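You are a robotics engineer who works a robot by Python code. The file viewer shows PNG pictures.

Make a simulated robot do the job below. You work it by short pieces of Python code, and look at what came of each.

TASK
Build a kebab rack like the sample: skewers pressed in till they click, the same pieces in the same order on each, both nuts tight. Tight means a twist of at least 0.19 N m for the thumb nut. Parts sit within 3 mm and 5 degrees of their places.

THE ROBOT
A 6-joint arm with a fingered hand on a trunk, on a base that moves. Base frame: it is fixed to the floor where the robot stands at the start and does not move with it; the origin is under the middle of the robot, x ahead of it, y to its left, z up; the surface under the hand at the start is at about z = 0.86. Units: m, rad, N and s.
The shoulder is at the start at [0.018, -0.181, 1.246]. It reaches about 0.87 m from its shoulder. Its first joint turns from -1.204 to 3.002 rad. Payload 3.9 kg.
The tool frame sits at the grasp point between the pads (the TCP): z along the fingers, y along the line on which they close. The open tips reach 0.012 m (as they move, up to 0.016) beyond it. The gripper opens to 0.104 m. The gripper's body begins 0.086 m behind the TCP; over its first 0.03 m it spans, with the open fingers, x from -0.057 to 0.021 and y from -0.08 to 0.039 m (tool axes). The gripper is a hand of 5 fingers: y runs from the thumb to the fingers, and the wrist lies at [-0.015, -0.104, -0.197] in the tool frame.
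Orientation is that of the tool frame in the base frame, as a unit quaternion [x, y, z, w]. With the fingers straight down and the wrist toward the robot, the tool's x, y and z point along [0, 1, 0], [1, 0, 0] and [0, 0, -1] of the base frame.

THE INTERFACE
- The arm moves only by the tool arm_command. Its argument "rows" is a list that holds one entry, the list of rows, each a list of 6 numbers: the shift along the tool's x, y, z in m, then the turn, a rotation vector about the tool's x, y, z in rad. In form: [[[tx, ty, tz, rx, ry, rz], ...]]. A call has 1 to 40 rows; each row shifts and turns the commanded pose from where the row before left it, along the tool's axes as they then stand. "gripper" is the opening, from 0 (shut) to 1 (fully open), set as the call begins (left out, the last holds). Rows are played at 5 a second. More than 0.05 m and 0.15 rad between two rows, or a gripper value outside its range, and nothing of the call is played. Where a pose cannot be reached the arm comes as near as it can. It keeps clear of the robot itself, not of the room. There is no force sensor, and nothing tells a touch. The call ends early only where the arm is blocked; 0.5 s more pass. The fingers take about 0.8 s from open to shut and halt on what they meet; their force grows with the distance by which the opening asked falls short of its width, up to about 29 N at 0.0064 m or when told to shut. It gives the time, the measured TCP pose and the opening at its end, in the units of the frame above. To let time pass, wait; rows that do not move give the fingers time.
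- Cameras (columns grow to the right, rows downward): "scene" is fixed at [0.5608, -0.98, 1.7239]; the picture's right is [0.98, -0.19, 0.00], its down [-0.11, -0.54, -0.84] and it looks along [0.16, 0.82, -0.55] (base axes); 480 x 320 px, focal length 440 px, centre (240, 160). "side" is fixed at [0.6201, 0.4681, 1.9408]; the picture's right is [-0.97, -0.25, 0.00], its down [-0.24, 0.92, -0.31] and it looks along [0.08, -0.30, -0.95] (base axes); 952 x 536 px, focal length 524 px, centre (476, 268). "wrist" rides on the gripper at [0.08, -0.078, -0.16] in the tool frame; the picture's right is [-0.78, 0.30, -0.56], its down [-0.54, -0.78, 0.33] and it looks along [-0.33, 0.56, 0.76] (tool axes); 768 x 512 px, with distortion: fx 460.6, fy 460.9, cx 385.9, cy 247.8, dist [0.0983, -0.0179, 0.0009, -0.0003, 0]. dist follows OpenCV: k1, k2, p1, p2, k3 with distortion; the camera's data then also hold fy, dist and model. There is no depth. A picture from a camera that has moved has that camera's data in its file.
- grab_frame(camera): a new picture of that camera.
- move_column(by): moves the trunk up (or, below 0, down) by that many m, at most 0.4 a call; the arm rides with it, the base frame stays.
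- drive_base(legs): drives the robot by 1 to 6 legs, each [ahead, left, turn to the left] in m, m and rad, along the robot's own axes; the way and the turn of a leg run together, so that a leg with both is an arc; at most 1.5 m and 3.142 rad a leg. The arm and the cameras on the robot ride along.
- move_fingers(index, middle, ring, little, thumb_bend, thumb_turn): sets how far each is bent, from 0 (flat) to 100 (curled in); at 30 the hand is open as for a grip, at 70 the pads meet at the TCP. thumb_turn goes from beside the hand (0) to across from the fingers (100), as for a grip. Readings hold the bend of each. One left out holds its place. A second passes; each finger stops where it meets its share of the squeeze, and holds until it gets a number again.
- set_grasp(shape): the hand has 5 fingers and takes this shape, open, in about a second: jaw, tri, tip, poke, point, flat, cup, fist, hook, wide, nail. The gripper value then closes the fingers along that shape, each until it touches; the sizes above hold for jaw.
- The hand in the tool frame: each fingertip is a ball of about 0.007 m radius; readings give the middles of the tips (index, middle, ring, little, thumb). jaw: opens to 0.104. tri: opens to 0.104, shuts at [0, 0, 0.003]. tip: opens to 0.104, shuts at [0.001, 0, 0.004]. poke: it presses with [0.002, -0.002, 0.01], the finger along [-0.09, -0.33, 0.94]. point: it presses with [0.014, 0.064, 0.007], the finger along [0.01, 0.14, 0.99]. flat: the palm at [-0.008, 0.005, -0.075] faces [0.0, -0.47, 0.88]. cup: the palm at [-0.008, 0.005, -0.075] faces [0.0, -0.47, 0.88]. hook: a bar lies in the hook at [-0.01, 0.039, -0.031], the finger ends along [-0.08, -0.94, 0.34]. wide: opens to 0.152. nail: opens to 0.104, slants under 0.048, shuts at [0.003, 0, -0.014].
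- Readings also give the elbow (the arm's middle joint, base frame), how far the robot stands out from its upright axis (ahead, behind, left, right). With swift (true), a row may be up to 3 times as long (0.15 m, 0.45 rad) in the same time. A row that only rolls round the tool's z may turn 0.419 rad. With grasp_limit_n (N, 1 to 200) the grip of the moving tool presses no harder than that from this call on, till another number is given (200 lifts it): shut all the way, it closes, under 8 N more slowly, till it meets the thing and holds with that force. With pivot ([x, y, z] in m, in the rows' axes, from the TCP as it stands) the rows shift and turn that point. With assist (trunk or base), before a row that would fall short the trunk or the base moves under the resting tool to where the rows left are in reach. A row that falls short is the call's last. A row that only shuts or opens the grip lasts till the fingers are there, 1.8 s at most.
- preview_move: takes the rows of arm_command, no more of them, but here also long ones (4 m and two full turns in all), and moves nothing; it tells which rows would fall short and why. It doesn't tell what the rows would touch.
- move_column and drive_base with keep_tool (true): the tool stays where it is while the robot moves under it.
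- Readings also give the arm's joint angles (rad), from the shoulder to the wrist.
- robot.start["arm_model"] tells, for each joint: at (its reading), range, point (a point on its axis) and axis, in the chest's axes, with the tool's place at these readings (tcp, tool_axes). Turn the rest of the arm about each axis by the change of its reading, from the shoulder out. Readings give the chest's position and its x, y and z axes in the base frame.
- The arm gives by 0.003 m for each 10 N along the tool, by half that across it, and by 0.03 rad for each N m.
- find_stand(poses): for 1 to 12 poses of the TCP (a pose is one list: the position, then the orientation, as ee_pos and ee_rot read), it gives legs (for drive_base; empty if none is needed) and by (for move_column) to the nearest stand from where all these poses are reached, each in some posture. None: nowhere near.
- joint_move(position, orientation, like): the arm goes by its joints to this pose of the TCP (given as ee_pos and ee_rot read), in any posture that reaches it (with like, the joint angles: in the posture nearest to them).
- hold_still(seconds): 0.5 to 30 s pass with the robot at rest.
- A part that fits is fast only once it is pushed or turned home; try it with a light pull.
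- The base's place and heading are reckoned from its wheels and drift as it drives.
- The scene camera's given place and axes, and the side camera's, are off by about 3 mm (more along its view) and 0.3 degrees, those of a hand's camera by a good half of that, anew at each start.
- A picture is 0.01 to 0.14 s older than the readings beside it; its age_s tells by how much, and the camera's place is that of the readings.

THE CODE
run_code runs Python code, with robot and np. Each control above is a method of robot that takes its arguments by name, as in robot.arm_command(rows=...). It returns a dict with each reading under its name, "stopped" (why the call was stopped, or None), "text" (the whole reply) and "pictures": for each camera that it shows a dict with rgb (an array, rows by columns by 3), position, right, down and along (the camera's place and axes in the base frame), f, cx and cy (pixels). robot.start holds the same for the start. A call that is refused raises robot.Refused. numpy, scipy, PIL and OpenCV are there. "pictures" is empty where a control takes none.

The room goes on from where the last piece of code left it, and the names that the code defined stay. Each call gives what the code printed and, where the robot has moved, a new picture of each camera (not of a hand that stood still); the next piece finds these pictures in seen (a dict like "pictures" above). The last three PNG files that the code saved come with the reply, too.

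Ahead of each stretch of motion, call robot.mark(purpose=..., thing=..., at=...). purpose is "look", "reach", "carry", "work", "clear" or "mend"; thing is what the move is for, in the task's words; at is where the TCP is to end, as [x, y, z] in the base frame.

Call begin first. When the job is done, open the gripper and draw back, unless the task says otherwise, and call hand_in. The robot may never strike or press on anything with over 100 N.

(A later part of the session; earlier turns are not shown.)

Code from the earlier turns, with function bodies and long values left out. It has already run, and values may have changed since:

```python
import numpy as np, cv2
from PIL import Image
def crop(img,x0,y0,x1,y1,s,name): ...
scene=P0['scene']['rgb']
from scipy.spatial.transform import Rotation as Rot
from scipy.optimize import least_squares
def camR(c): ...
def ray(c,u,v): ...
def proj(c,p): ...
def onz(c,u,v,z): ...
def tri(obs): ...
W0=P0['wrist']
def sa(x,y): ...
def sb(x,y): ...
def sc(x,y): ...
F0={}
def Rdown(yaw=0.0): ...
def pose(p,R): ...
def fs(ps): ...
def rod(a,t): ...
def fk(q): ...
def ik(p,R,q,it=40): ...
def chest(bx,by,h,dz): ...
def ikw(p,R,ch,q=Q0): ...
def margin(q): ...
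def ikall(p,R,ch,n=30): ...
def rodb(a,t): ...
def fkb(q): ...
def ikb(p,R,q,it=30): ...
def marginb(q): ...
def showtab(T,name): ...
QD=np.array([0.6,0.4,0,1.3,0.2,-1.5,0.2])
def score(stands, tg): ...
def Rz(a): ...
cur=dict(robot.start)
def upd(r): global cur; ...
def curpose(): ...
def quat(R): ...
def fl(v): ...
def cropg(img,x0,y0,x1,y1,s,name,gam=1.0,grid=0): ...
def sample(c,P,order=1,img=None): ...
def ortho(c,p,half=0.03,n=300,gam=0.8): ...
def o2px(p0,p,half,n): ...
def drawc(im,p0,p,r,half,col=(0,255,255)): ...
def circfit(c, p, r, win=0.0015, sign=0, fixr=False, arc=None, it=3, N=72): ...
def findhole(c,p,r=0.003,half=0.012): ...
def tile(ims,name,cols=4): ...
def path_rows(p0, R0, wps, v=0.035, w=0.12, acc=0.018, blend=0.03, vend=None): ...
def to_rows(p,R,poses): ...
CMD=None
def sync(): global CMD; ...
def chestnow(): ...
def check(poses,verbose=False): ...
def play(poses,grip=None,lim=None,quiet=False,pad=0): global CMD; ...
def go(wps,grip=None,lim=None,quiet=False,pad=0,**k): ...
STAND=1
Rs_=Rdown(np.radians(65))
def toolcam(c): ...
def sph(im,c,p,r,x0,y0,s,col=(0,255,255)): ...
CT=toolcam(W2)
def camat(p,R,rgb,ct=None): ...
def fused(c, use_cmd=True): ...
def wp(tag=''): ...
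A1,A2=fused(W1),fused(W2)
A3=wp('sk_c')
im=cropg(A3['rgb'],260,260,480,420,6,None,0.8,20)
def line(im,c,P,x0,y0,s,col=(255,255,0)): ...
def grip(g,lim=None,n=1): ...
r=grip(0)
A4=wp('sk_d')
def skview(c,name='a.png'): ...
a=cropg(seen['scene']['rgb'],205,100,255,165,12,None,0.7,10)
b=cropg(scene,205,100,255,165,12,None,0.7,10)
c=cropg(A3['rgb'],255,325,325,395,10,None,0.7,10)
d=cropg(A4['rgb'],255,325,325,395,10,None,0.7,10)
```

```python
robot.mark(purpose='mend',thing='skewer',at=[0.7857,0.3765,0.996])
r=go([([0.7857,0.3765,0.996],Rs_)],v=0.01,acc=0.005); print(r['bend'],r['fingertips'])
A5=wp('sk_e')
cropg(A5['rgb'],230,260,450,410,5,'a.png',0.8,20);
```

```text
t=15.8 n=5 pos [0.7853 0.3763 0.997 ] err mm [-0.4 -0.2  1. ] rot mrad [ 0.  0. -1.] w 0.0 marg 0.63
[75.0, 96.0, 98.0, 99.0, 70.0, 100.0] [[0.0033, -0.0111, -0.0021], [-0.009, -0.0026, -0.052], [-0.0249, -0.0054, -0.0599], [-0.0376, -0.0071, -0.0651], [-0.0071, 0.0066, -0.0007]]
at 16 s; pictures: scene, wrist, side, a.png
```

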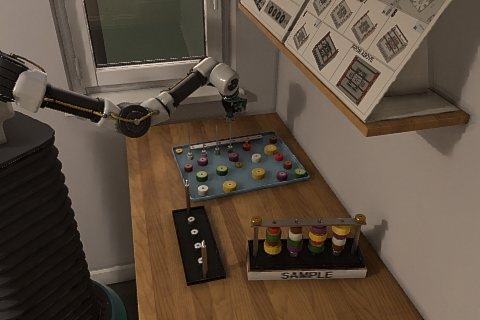

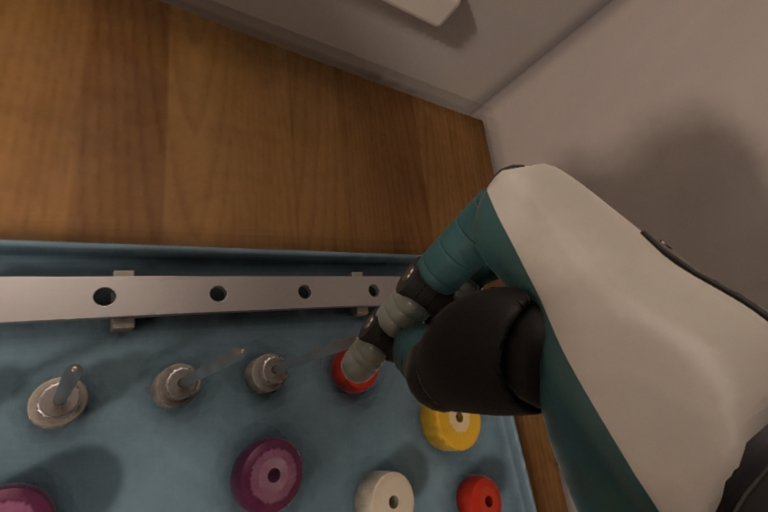

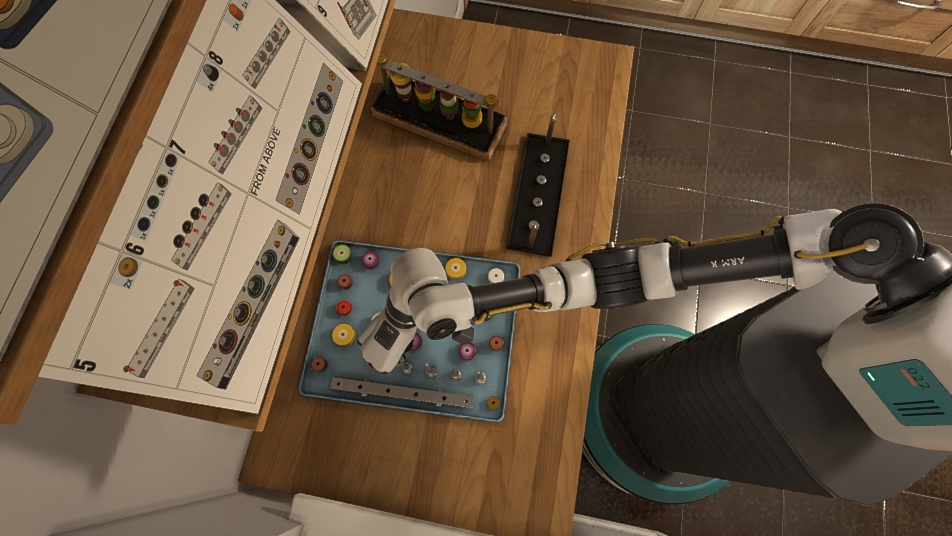

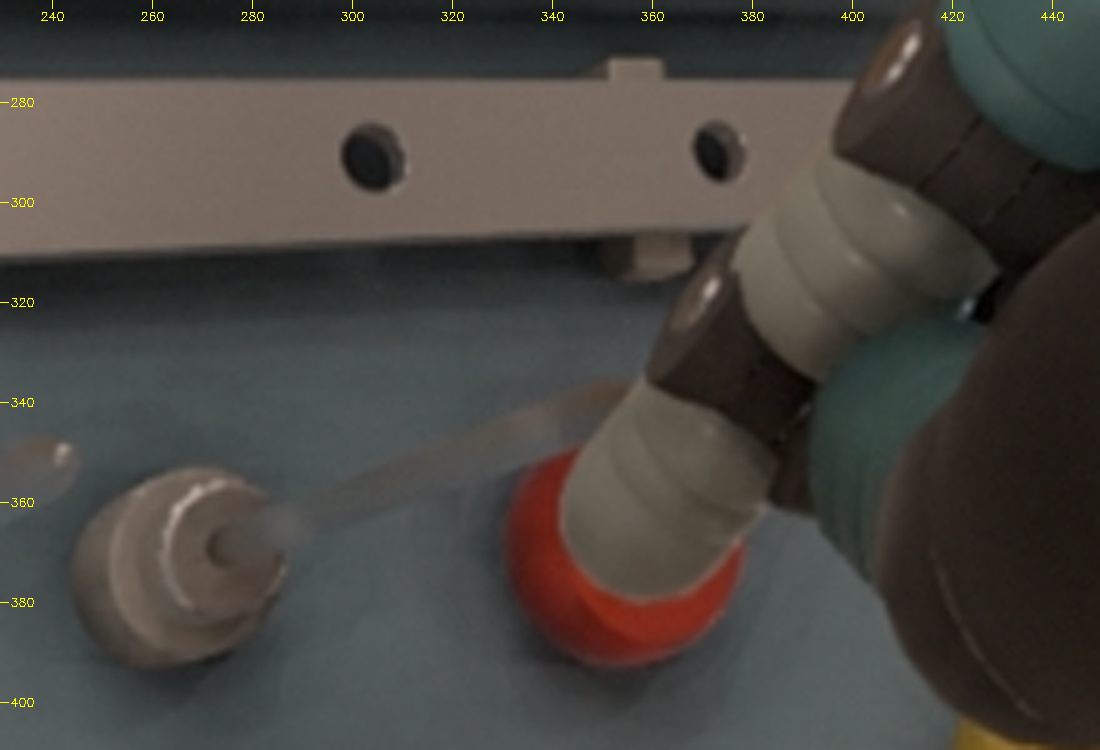

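```python
r=upd(robot.set_grasp(shape='tri')); print(r['bend'],r['fingertips'],r['gripper_width'])
ft=np.array(r['fingertips']); xg=(ft[0,0]+ft[1,0])/2; print(xg)
rod4=np.array([0.7852,0.3762,0])
tg_=rod4-Rs_@np.array([xg,-0.0005,0]); tg_[2]=0.950
robot.mark(purpose='mend',thing='skewer',at=fl(tg_))
r=go([(tg_,Rs_)],grip=0.16,v=0.02,acc=0.008); print(r['bend'],r['fingertips'])
A6=wp('sk_f')
def skview(c,name='a.png',x=0.0):
    im=cropg(c['rgb'],260,260,480,410,6,None,0.8,20)
    for i in (0,1,4): sph(im,CT,np.array(cur['fingertips'][i]),0.007,260,260,6)
    line(im,CT,[[x,-0.0005,z] for z in np.linspace(-0.03,0.065,10)],260,260,6)
    Image.fromarray(im).save(name)
skview(A6,x=xg)
```

```text
[34.0, 32.0, 96.0, 97.0, 32.0, 98.0] [[0.006, 0.0527, 0.0051], [-0.0087, 0.0557, 0.0044], [-0.0251, -0.0068, -0.0559], [-0.0365, -0.0074, -0.0631], [-0.0009, -0.0503, 0.0049]] 0.0968
-0.0013499999999999996
t=18.5 n=4 pos [0.7839 0.3772 0.9512] err mm [-0.3 -0.   1.2] rot mrad [ 0.  0. -1.] w 0.022 marg 0.65
[61.0, 62.0, 95.0, 96.0, 62.0, 100.0] [[0.0085, 0.0175, 0.0039], [-0.0092, 0.0173, 0.0046], [-0.0259, -0.0074, -0.0548], [-0.0376, -0.0077, -0.0616], [-0.0003, -0.0185, 0.0025]]
at 19 s; pictures: scene, wrist, side, a.png
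```

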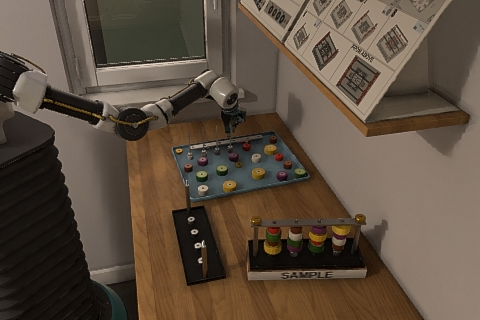

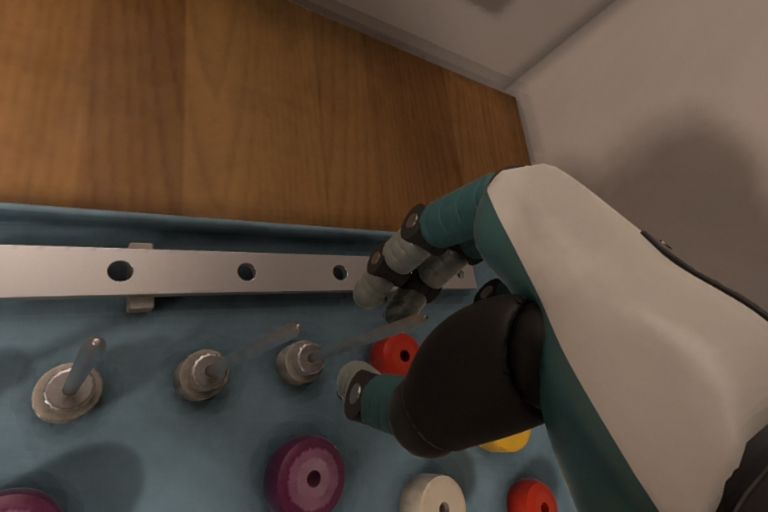

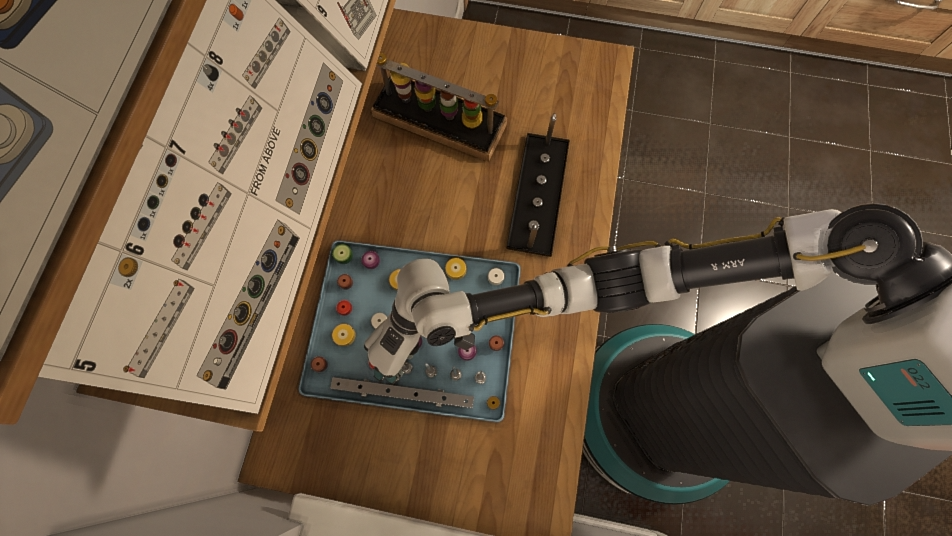

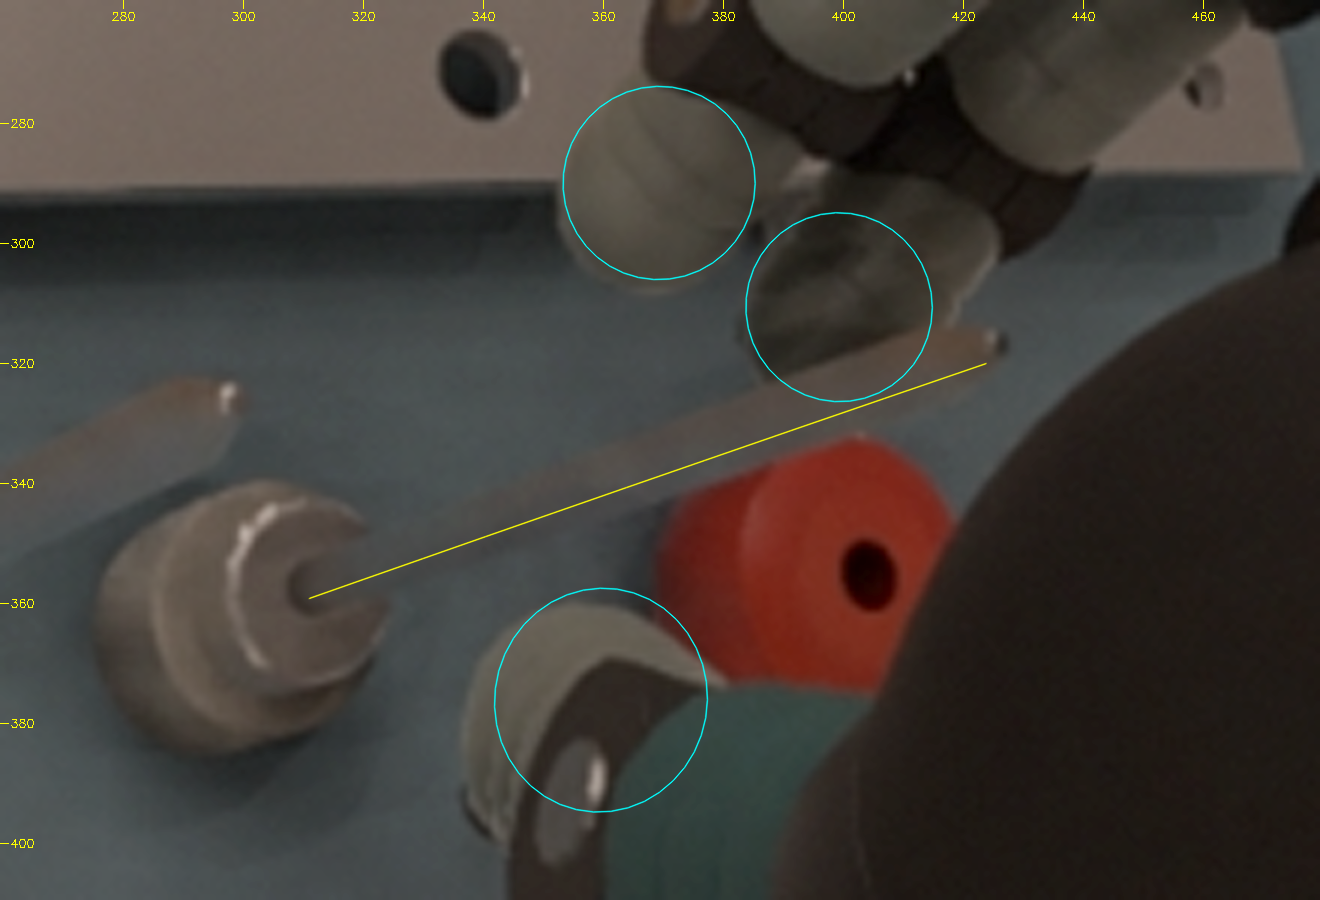

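```python
tg_=rod4-Rs_@np.array([0.0003,-0.0005,0]); tg_[2]=0.995
tg_[:2]+=(Rs_@np.array([0,0.0007,0]))[:2]
r=go([(tg_,Rs_)],v=0.025,acc=0.015)
r=upd(robot.set_grasp(shape='tip')); print(r['bend'],r['fingertips'],r['gripper_width'])
tg_[2]=0.960
r=go([(tg_,Rs_)],grip=0.13,lim=5,v=0.015,acc=0.008); print(r['bend'],r['fingertips'])
A7=wp('sk_g'); print(A7['ee'][0])
def skview(c,name='a.png',x=0.0003,fi=(0,4)):
    im=cropg(c['rgb'],260,270,460,400,5,None,0.8,20)
    for i in fi: sph(im,CT,np.array(cur['fingertips'][i]),0.007,260,270,5)
    line(im,CT,[[x,-0.0005,z] for z in np.linspace(-0.02,0.075,10)],260,270,5)
    Image.fromarray(im).save(name)
skview(A7)
```

```text
t=19.6 n=3 pos [0.786  0.3768 0.9955] err mm [ 0.  -0.4  0.5] rot mrad [ 0.  0. -1.] w 0.0157 marg 0.63
[30.0, 90.0, 95.0, 96.0, 31.0, 97.0] [[0.001, 0.0572, 0.003], [-0.0097, -0.004, -0.0418], [-0.0259, -0.0074, -0.0548], [-0.036, -0.008, -0.0625], [-0.0001, -0.0583, 0.0021]] 0.1024
t=22.1 n=4 pos [0.7873 0.3771 0.9599] err mm [ 1.3 -0.1 -0.1] rot mrad [ 0.  0. -1.] w 0.015 marg 0.65
[63.0, 93.0, 95.0, 96.0, 64.0, 100.0] [[-0.0001, 0.0144, 0.0032], [-0.0088, -0.0039, -0.0475], [-0.0259, -0.0074, -0.0548], [-0.036, -0.008, -0.0625], [-0.0005, -0.0161, 0.0025]]
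[0.7867 0.3772 0.9602]
at 22 s; pictures: scene, wrist, side, a.png
```

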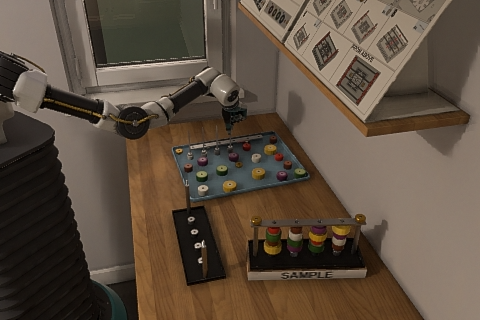

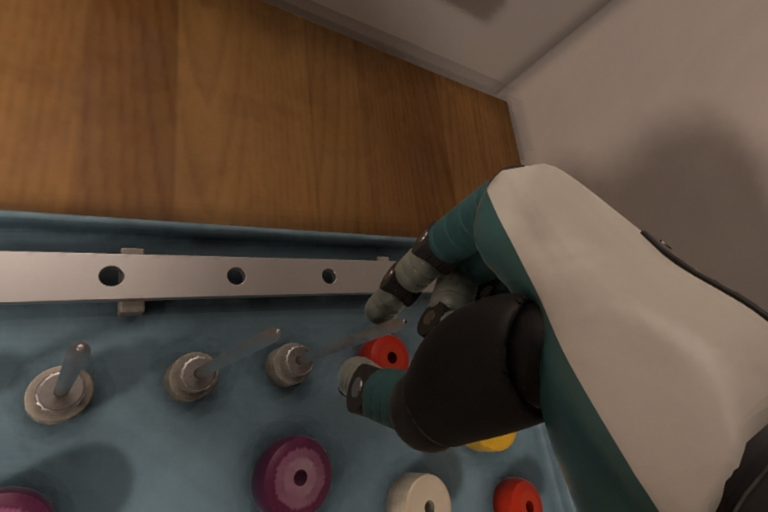

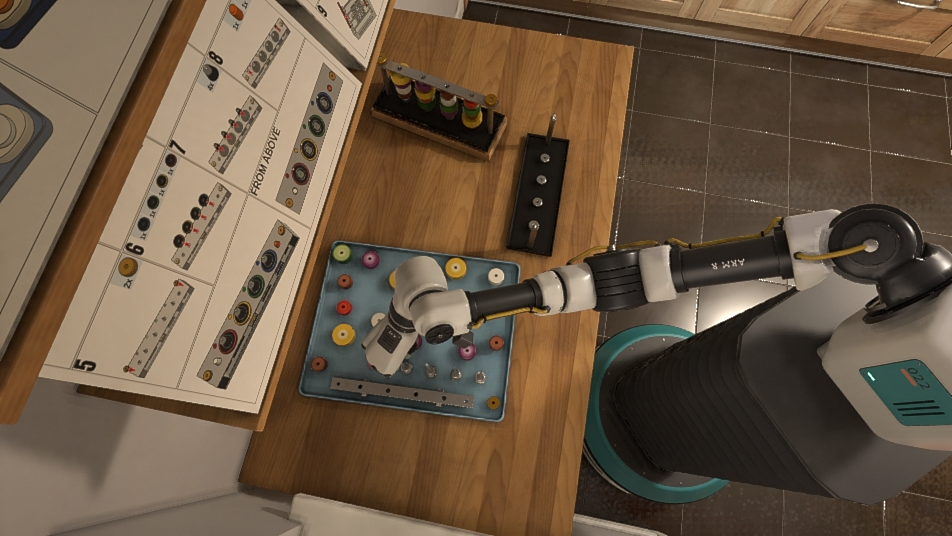

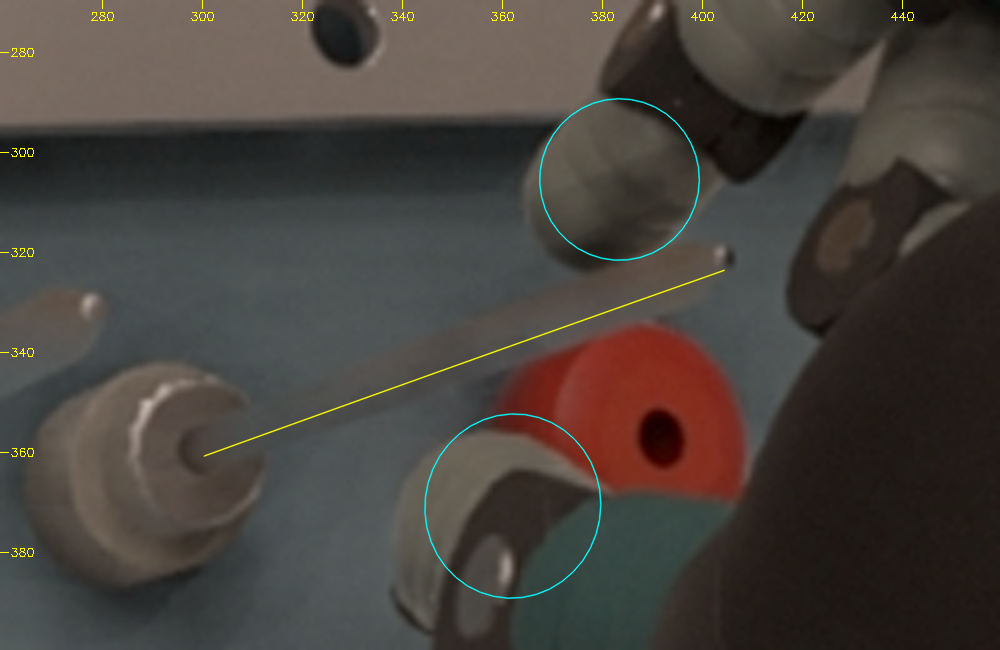

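```python
def fingers(**k):
    r=upd(robot.move_fingers(**k)); print('t',r['time_s'],'w',r['gripper_width'],r['bend'],r['fingertips'][0],r['fingertips'][1],r['fingertips'][4]); return r
r=fingers(index=73,thumb_bend=73); print(r['text'])
A8=wp('sk_h'); skview(A8)
```

```text
t 23.4 w 0.001 [69.0, 93.0, 95.0, 96.0, 71.0, 100.0] [0.0039, 0.0095, 0.0045] [-0.0088, -0.0039, -0.0475] [-0.0005, -0.0066, 0.0024]
time_s: 23.4
ee_pos: [0.7875, 0.3773, 0.9603]
ee_rot: [0.217, 0.976, 0.0, 0.0]
gripper_width: 0.001
shape: fingers
bend: [69.0, 93.0, 95.0, 96.0, 71.0, 100.0]
fingertips: [[0.0039, 0.0095, 0.0045], [-0.0088, -0.0039, -0.0475], [-0.0259, -0.0074, -0.0548], [-0.037, -0.0078, -0.0606], [-0.0005, -0.0066, 0.0024]]
joint angles: [0.833, 0.45, 0.0, 0.977, 0.672, -1.304, -0.606]
elbow: [0.4568, 0.1825, 1.1296]
trunk travel left (down, up): [-0.411, 0.047]
robot x, y, heading: [0.0473, 0.2345, 0.788]
stands out: [0.672, 0.311, 0.284, 0.52]
chest position: [0.0324, 0.2128, 1.3071]
chest axes: [[0.7078, 0.7063, -0.0084], [-0.7063, 0.7079, 0.0033], [0.0083, 0.0036, 1.0]]
at 23 s; pictures: scene, wrist, side, a.png
```

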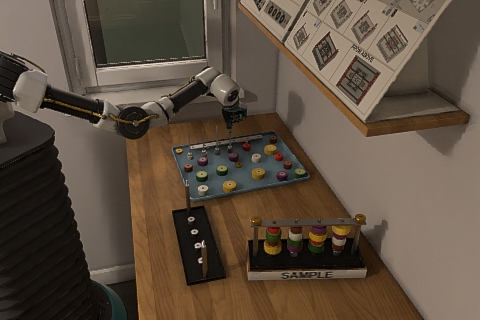

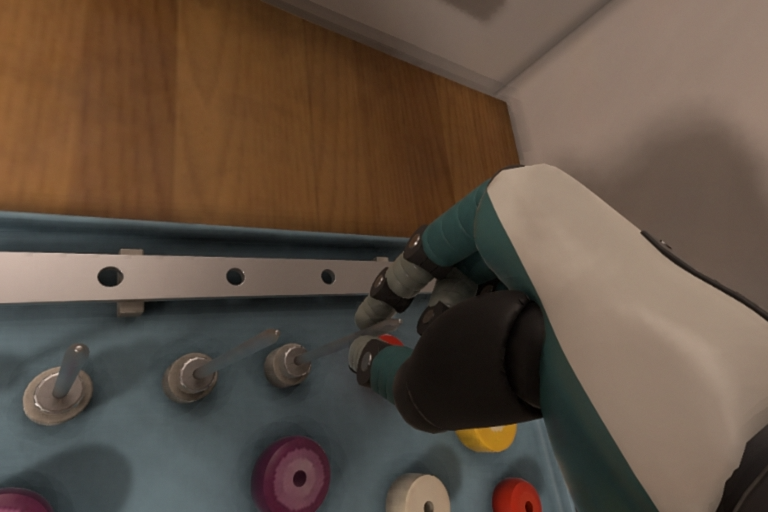

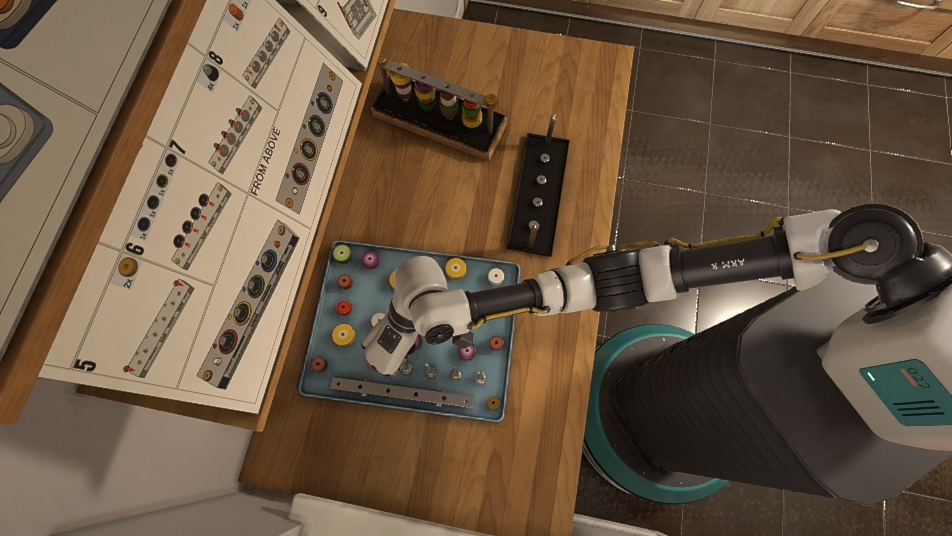

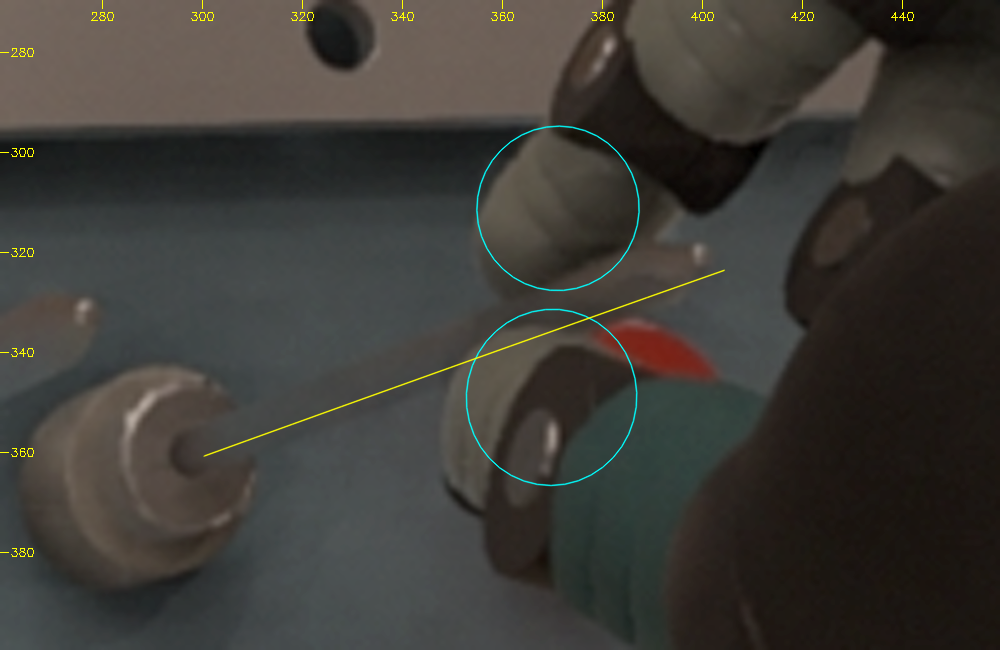

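```python
robot.mark(purpose='carry',thing='skewer',at=[0.62,-0.158,0.96])
p=CMD[0].copy(); p[2]=1.008
r=go([(p,Rs_)],v=0.014,acc=0.005); print(r['bend'],r['fingertips'],r['shape'])
A9=wp('sk_i'); skview(A9)
a=cropg(A8['rgb'],255,330,330,395,9,None,0.7,10); b=cropg(A9['rgb'],255,330,330,395,9,None,0.7,10); c=cropg(seen['scene']['rgb'],210,100,250,160,10,None,0.7,10)
tile([a,b,c],'b.png',3)
```

```text
t=25.0 n=6 pos [0.7875 0.3791 1.0088] err mm [1.5 1.9 0.8] rot mrad [ 0.  0. -1.] w 0.0008 marg 0.6
[68.0, 93.0, 95.0, 96.0, 71.0, 100.0] [[0.0039, 0.0095, 0.0045], [-0.0088, -0.0039, -0.0475], [-0.0259, -0.0074, -0.0548], [-0.037, -0.0078, -0.0606], [-0.0013, -0.0046, 0.0022]] fingers
at 25 s; pictures: scene, wrist, side, a.png
```

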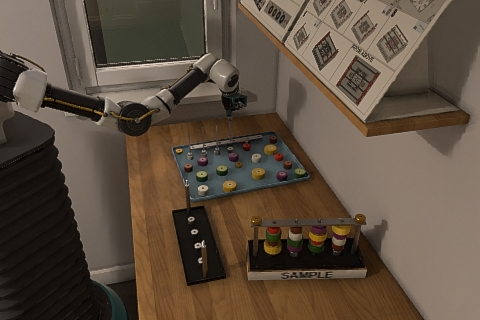

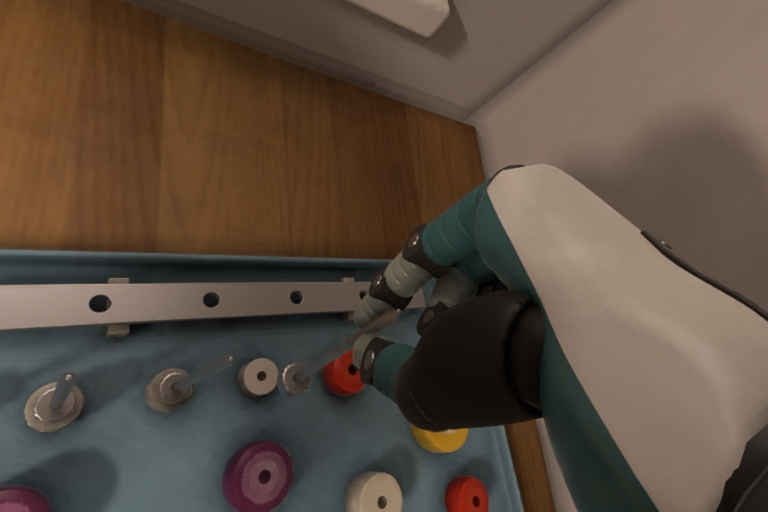

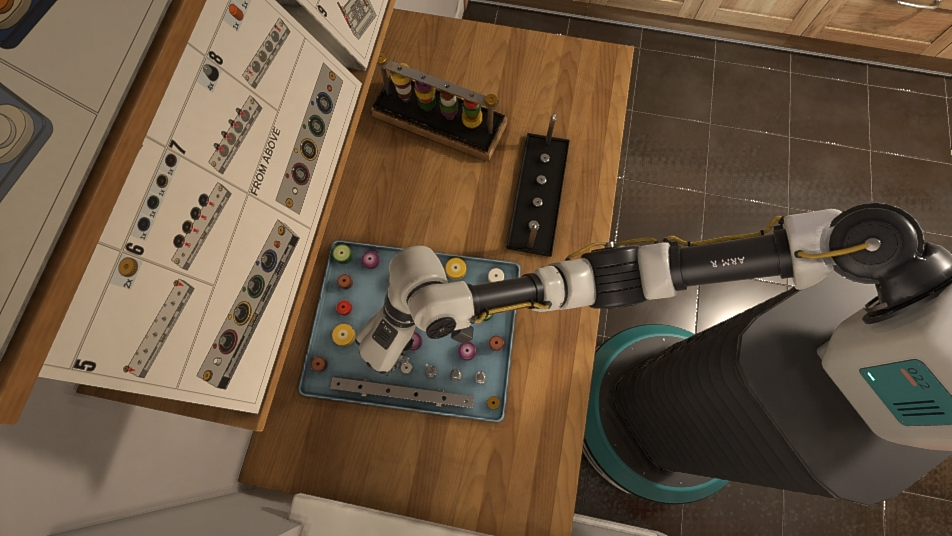

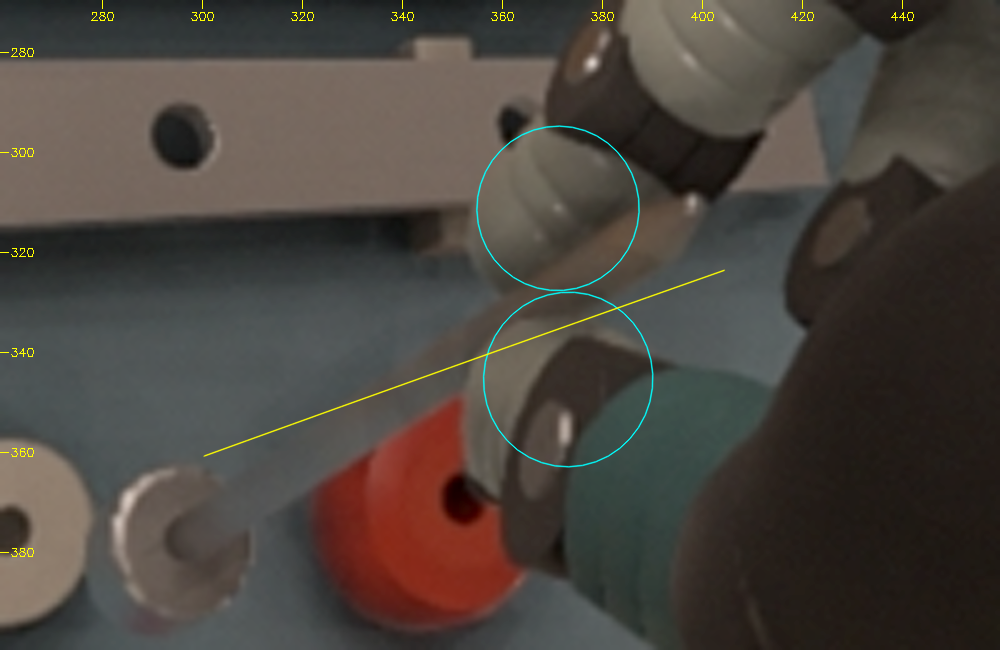

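View /workdir/runs/start0/b.png

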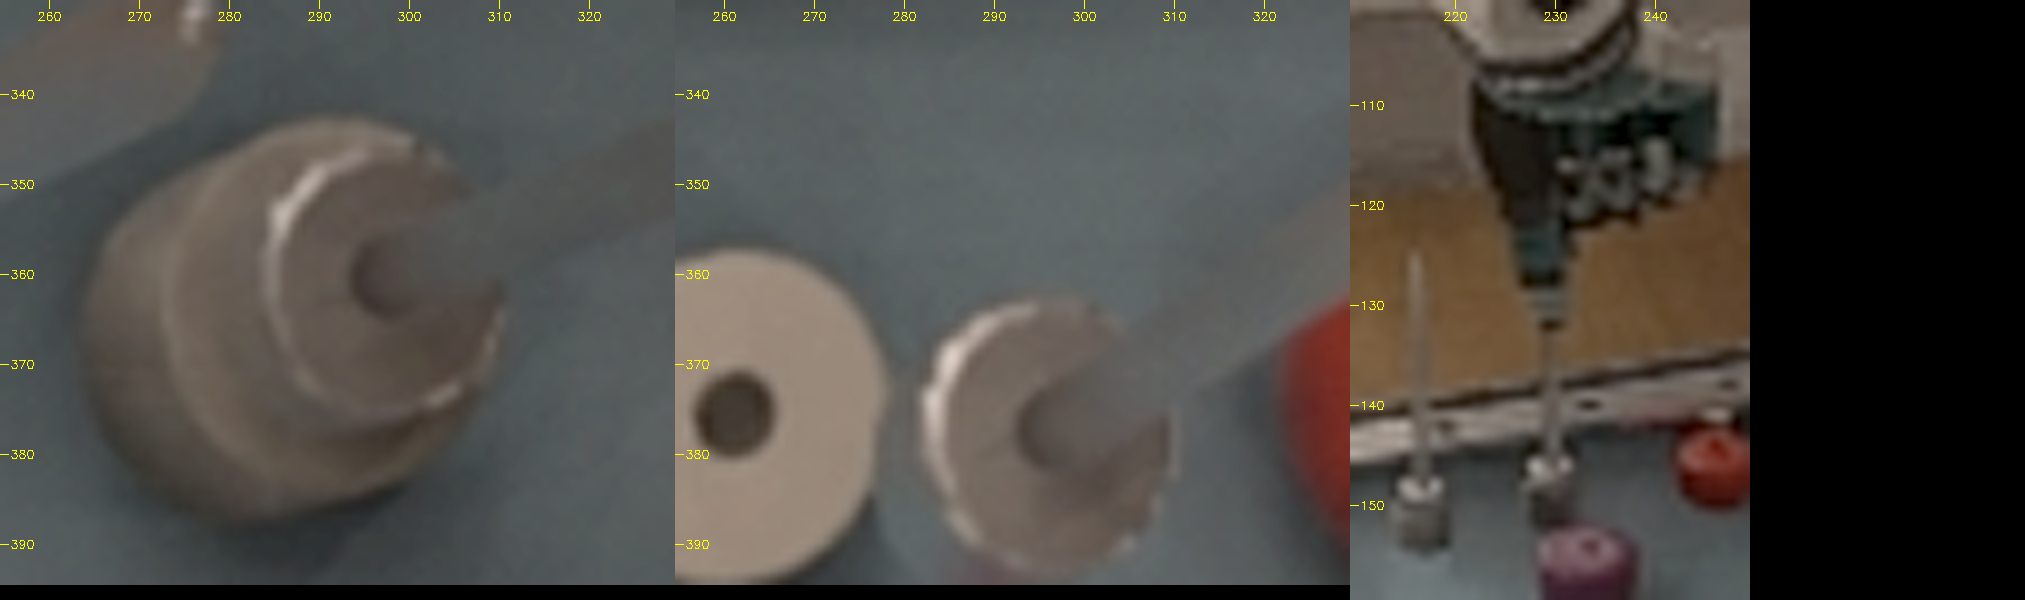

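```python
sc9=seen['scene']; sd9=seen['side']
a=cropg(sc9['rgb'],215,108,245,156,18,None,0.7,5); b=cropg(sd9['rgb'],375,335,425,380,16,None,0.7,5)
tile([a,b],'a.png',2)
c=cv2.resize(A9['rgb'][295:405,270:410],None,fx=9,fy=9,interpolation=cv2.INTER_CUBIC).astype(float)
c=np.clip((c-55)*2.6,0,255).astype(np.uint8); Image.fromarray(c).save('b.png')
ims=[]
for k in ['so1','so2']:
    p,rr,e=findhole(W0,F0[k],0.0026,0.012); p2,r2_,e2=circfit(W0,p,0.0105,0.002,-1); print(k,p,rr,p2,r2_,e2)
    ims.append(ortho(W0,p2,0.018,450))
ims.append(cropg(W0['rgb'],205,65,255,125,8,None,0.8,10))
tile(ims,'c.png',3)
```

```text
so1 [ 0.6153 -0.1594  0.8786] 0.002456002768071759 [ 0.6153 -0.1595  0.8786] 0.01020643692247194 0.07663714294274711
so2 [ 0.6112 -0.1041  0.8792] 0.002480416703351639 [ 0.6112 -0.1041  0.8792] 0.010140425891819639 0.07232511942364006
at 25 s; pictures: a.png, b.png, c.png
```

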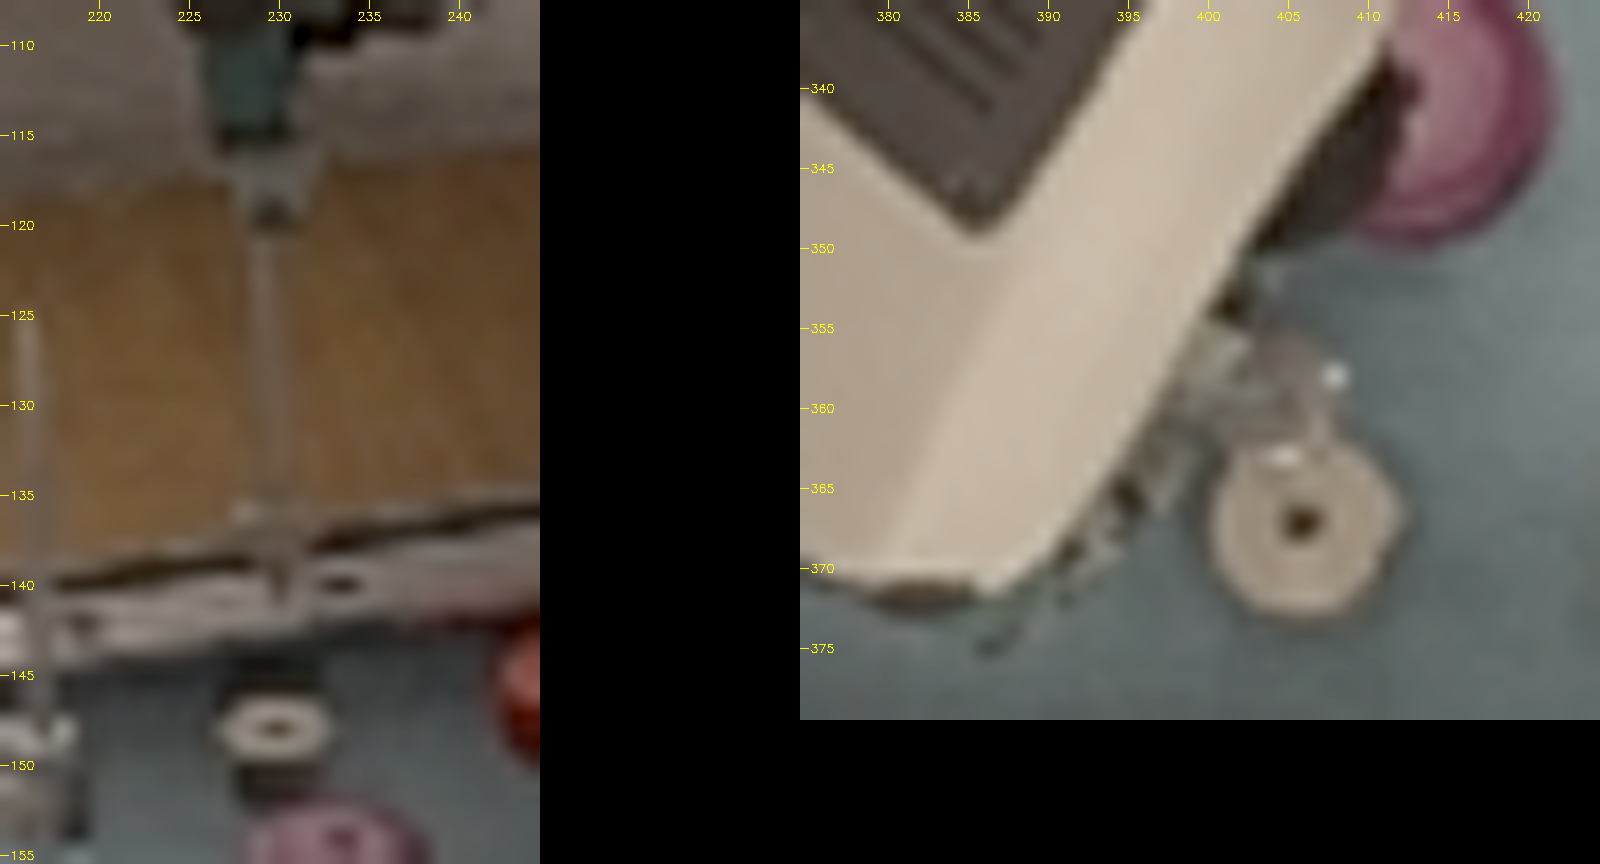

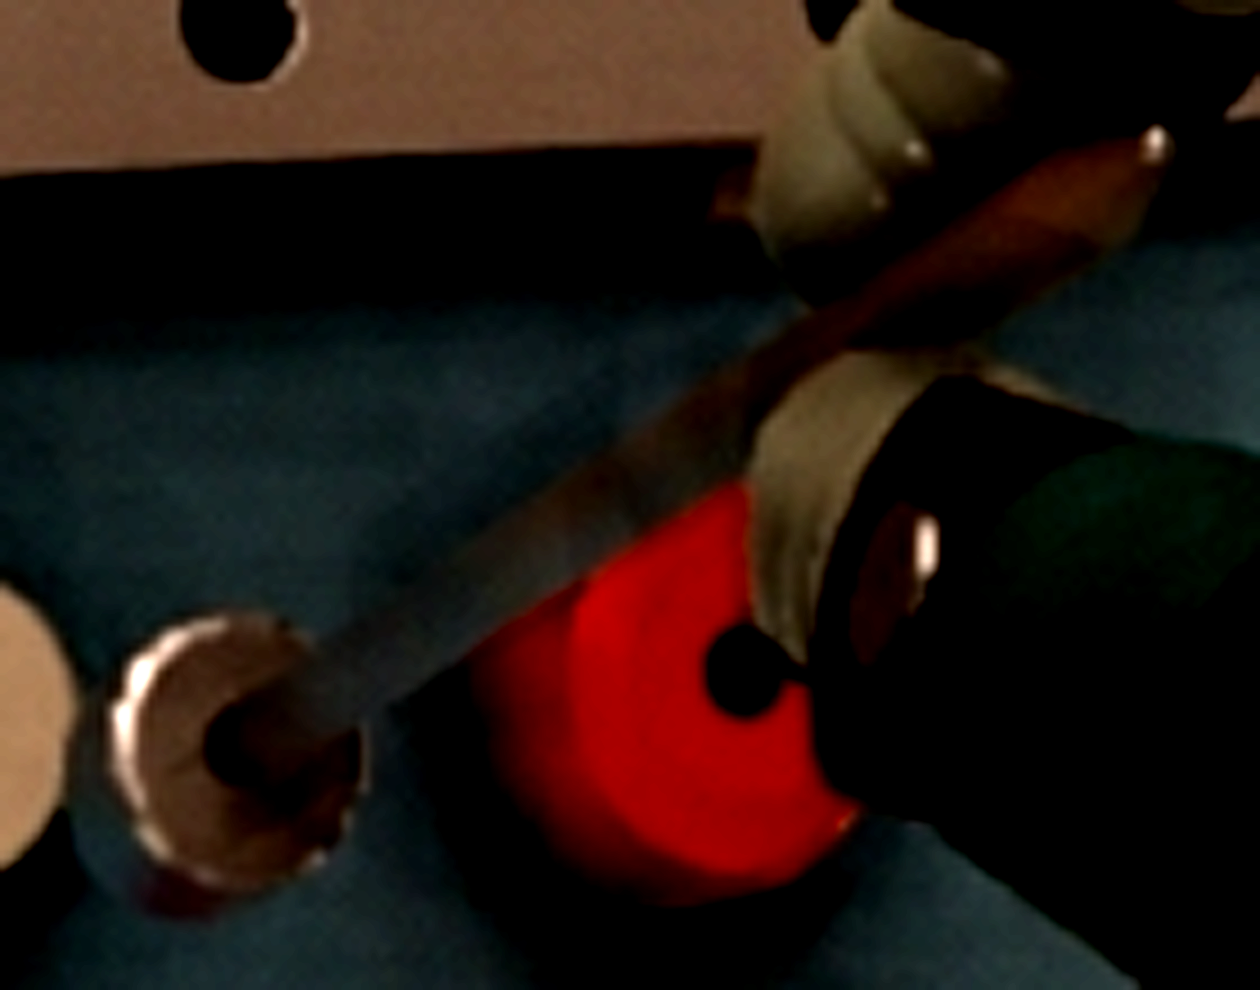

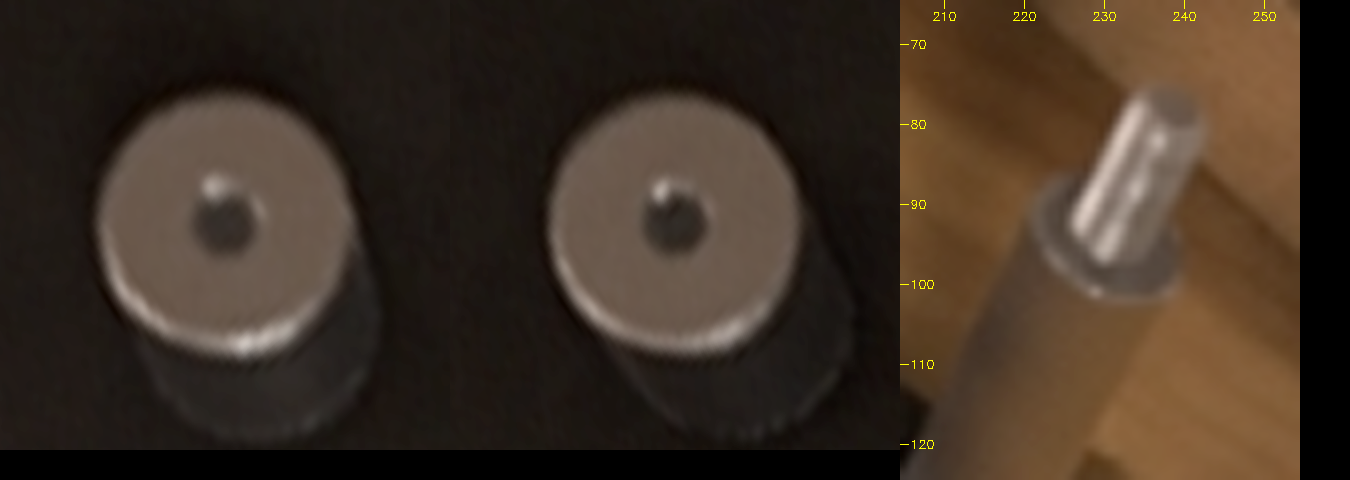

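```python
views=[A1,A2,A3,A4,A5,A6,A7,A8,A9]
names={'h1':.0047,'h2':.0047,'h3':.0047,'p2':.0034}
M_={}
for i,c in enumerate(views):
    for k,r_ in names.items():
        p,rr,e=findhole(c,F0[k]+[-0.004,0.001,0],r_,0.010)
        if e<0.15: M_[i,k]=p
mean={k:np.mean([p for (i,kk),p in M_.items() if kk==k],0) for k in names}
for i,c in enumerate(views):
    ks=[k for k in names if (i,k) in M_]; raw=c['raw']
    f=lambda d:np.concatenate([proj(c,mean[k]-d/1000)-proj(c,M_[i,k]) for k in ks])
    s=least_squares(f,np.zeros(3)); true=c['ee'][0]+s.x/1000
    pc=raw['position']-c['ee'][1]@CT['position']
    print(i,len(ks),'true',true,'ee',np.round((raw['ee'][0]-true)*1000,1),'cam',np.round((pc-true)*1000,1),'cmd',np.round((raw['cmd'][0]-true)*1000,1) if 'cmd' in raw else '',np.round(np.abs(s.fun).max(),2))
```

```text
0 4 true [0.7852 0.3702 1.06  ] ee [ 0.3 -0.7 -0.2] cam [ 0.4  0.1 -0.3] cmd  0.05
1 4 true [0.7843 0.3768 0.9999] ee [-0.  -0.1 -0.5] cam [-0.7 -0.7  0. ] cmd [-0.3 -0.1  0.1] 0.08
2 4 true [0.7856 0.3768 0.9619] ee [-0.7  0.5  0.6] cam [ 1.1 -0.7  0.4] cmd [ 0.1 -0.3 -0.9] 0.07
3 4 true [0.7857 0.3762 0.9616] ee [-0.6  0.7  0.8] cam [ 1.3 -0.6  0.7] cmd [-0.   0.3 -0.6] 0.11
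4 4 true [0.7858 0.3767 0.9967] ee [-0.5 -0.4  0.3] cam [ 0.2  0.7 -0.4] cmd [-0.1 -0.2 -0.7] 0.15
5 4 true [0.7844 0.3773 0.9503] ee [-0.5 -0.1  0.9] cam [ 0.5 -0.3  0.1] cmd [-0.2 -0.1 -0.3] 0.05
6 4 true [0.7869 0.3768 0.9601] ee [ 0.4  0.3 -0.2] cam [-0.1  0.4  0.6] cmd [-0.9  0.3 -0.1] 0.03
7 4 true [0.7872 0.3771 0.9605] ee [ 0.3  0.2 -0.2] cam [-0.2  0.4  0.6] cmd [-1.2  0.1 -0.5] 0.04
8 4 true [0.7864 0.3777 1.0085] ee [1.1 1.4 0.3] cam [ 0.6 -0.2 -0.1] cmd [-0.5 -0.5 -0.5] 0.11
at 25 s; pictures: none, as the robot has not moved
```

```python
def sk_axis(uvc,uvt,ref,L=None):
    # ref: (collar, tip) in the tool frame at the grasp; the pinch point keeps its place on the rod and its height
    c0,t0=ref; L=np.linalg.norm(t0-c0); s=(c0[2]-0.0034)/(c0[2]-t0[2])
    oc,dc=ray(CT,*uvc); ot,dt=ray(CT,*uvt)
    def f(x):
        c=oc+dc*x[0];t=ot+dt*x[1]; return [np.linalg.norm(t-c)-L,(c+(t-c)*s)[2]-0.0034]
    x=least_squares(f,[0.26,0.18],x_scale=0.001,xtol=1e-12,ftol=1e-14).x; c=oc+dc*x[0];t=ot+dt*x[1]
    return c,t,(c-t)/L,c+(t-c)*s
# length from the standing skewer in A3
c3=onz(CT,299.8,361.7,0.9619-0.886); o,d=ray(CT,403,326.2); s=np.dot((c3-o)[:2],d[:2])/np.dot(d[:2],d[:2]); t3=o+d*s; print(c3,t3,np.linalg.norm(c3-t3)); LSK=0.0955
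c8=onz(CT,297.7,360.7,0.9605-0.886); t8=onz(CT,400,320.3,c8[2]-LSK); print(c8,t8)
c9,t9,u9,g9=sk_axis((296.3,376.8),(398.6,310.6),(c8,t8)); print(c9,t9,u9,g9,np.degrees(np.arccos(u9[2])))
def align(u,yaw):
    R=Rdown(yaw); a=R@u; b=np.array([0,0,-1.]); v=np.cross(a,b); n=np.linalg.norm(v)
    return Rot.from_rotvec(v/max(n,1e-9)*np.arctan2(n,a@b)).as_matrix()@R
def basenow(): return np.array(cur['robot x, y, heading'])
def rotabout(p,R,b,a):
    c=np.array([b[0],b[1],0]); return c+Rz(a)@(np.array(p)-c),Rz(a)@R
def drive(leg):
    global CMD,STAND
    b0=basenow(); r=upd(robot.drive_base(legs=[fl(leg)])); b1=basenow(); STAND+=1
    p=np.r_[b1[:2],0]+Rz(b1[2]-b0[2])@(CMD[0]-np.r_[b0[:2],0]); CMD=(p,Rz(b1[2]-b0[2])@CMD[1])
    print('t',r['time_s'],'base',b1,'pos',curpose()[0],'err',np.round((curpose()[0]-p)*1000,1),'rot',np.round(Rot.from_matrix(curpose()[1]@CMD[1].T).as_rotvec()*1000)); return r
Rt=align(u9,np.radians(27)); col=np.array([0.615,-0.159,0.932]); pt=col-Rt@c9
dh=np.radians(-38); p_,R_=rotabout(pt,Rt,basenow(),-dh); print(pt,p_)
b=basenow(); 
for dz in [0,-0.06]: print(ikw(pt+[0,0,dz],Rt,(rotabout(*chestnow(),b,dh)),QD))
go([(p_,R_)],v=0.03,acc=0.01)
drive([0,0,dh])
B1=wp('so1_a'); print(cur['fingertips'])
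cropg(B1['rgb'],200,280,440,440,5,'a.png',0.7,20);
```

```text
[ 0.     -0.0008  0.0759] [-0.0002 -0.0011 -0.0187] 0.09455367089779192
[ 0.0018 -0.0013  0.0745] [ 0.0031 -0.0009 -0.021 ]
[-0.0009 -0.0092  0.0739] [ 0.0049  0.0024 -0.0208] [-0.0601 -0.1215  0.9908] [ 0.0034 -0.0005  0.0034] 7.789501965931202
[ 0.6167 -0.1621  1.0063] [0.7402 0.2725 1.0063]
(array([ 0.3477,  0.9117,  0.    ,  1.5491,  1.2261, -1.1942, -0.3562]), True)
(array([ 0.3159,  0.8255,  0.    ,  1.4509,  1.1854, -1.1234, -0.4654]), True)
t=26.9 n=6 pos [0.7418 0.2721 1.0073] err mm [ 1.6 -0.4  1. ] rot mrad [-4.  1. -2.] w 0.0007 marg 0.59
t 28.9 base [0.0441 0.235  0.116 ] pos [ 0.6153 -0.1641  1.0084] err [5.3 2.6 2.1] rot [0. 3. 3.]
[[0.0039, 0.0095, 0.0045], [-0.0088, -0.0039, -0.0475], [-0.0259, -0.0074, -0.0548], [-0.037, -0.0078, -0.0606], [-0.0013, -0.0046, 0.0022]]
at 29 s; pictures: scene, wrist, side, a.png
```

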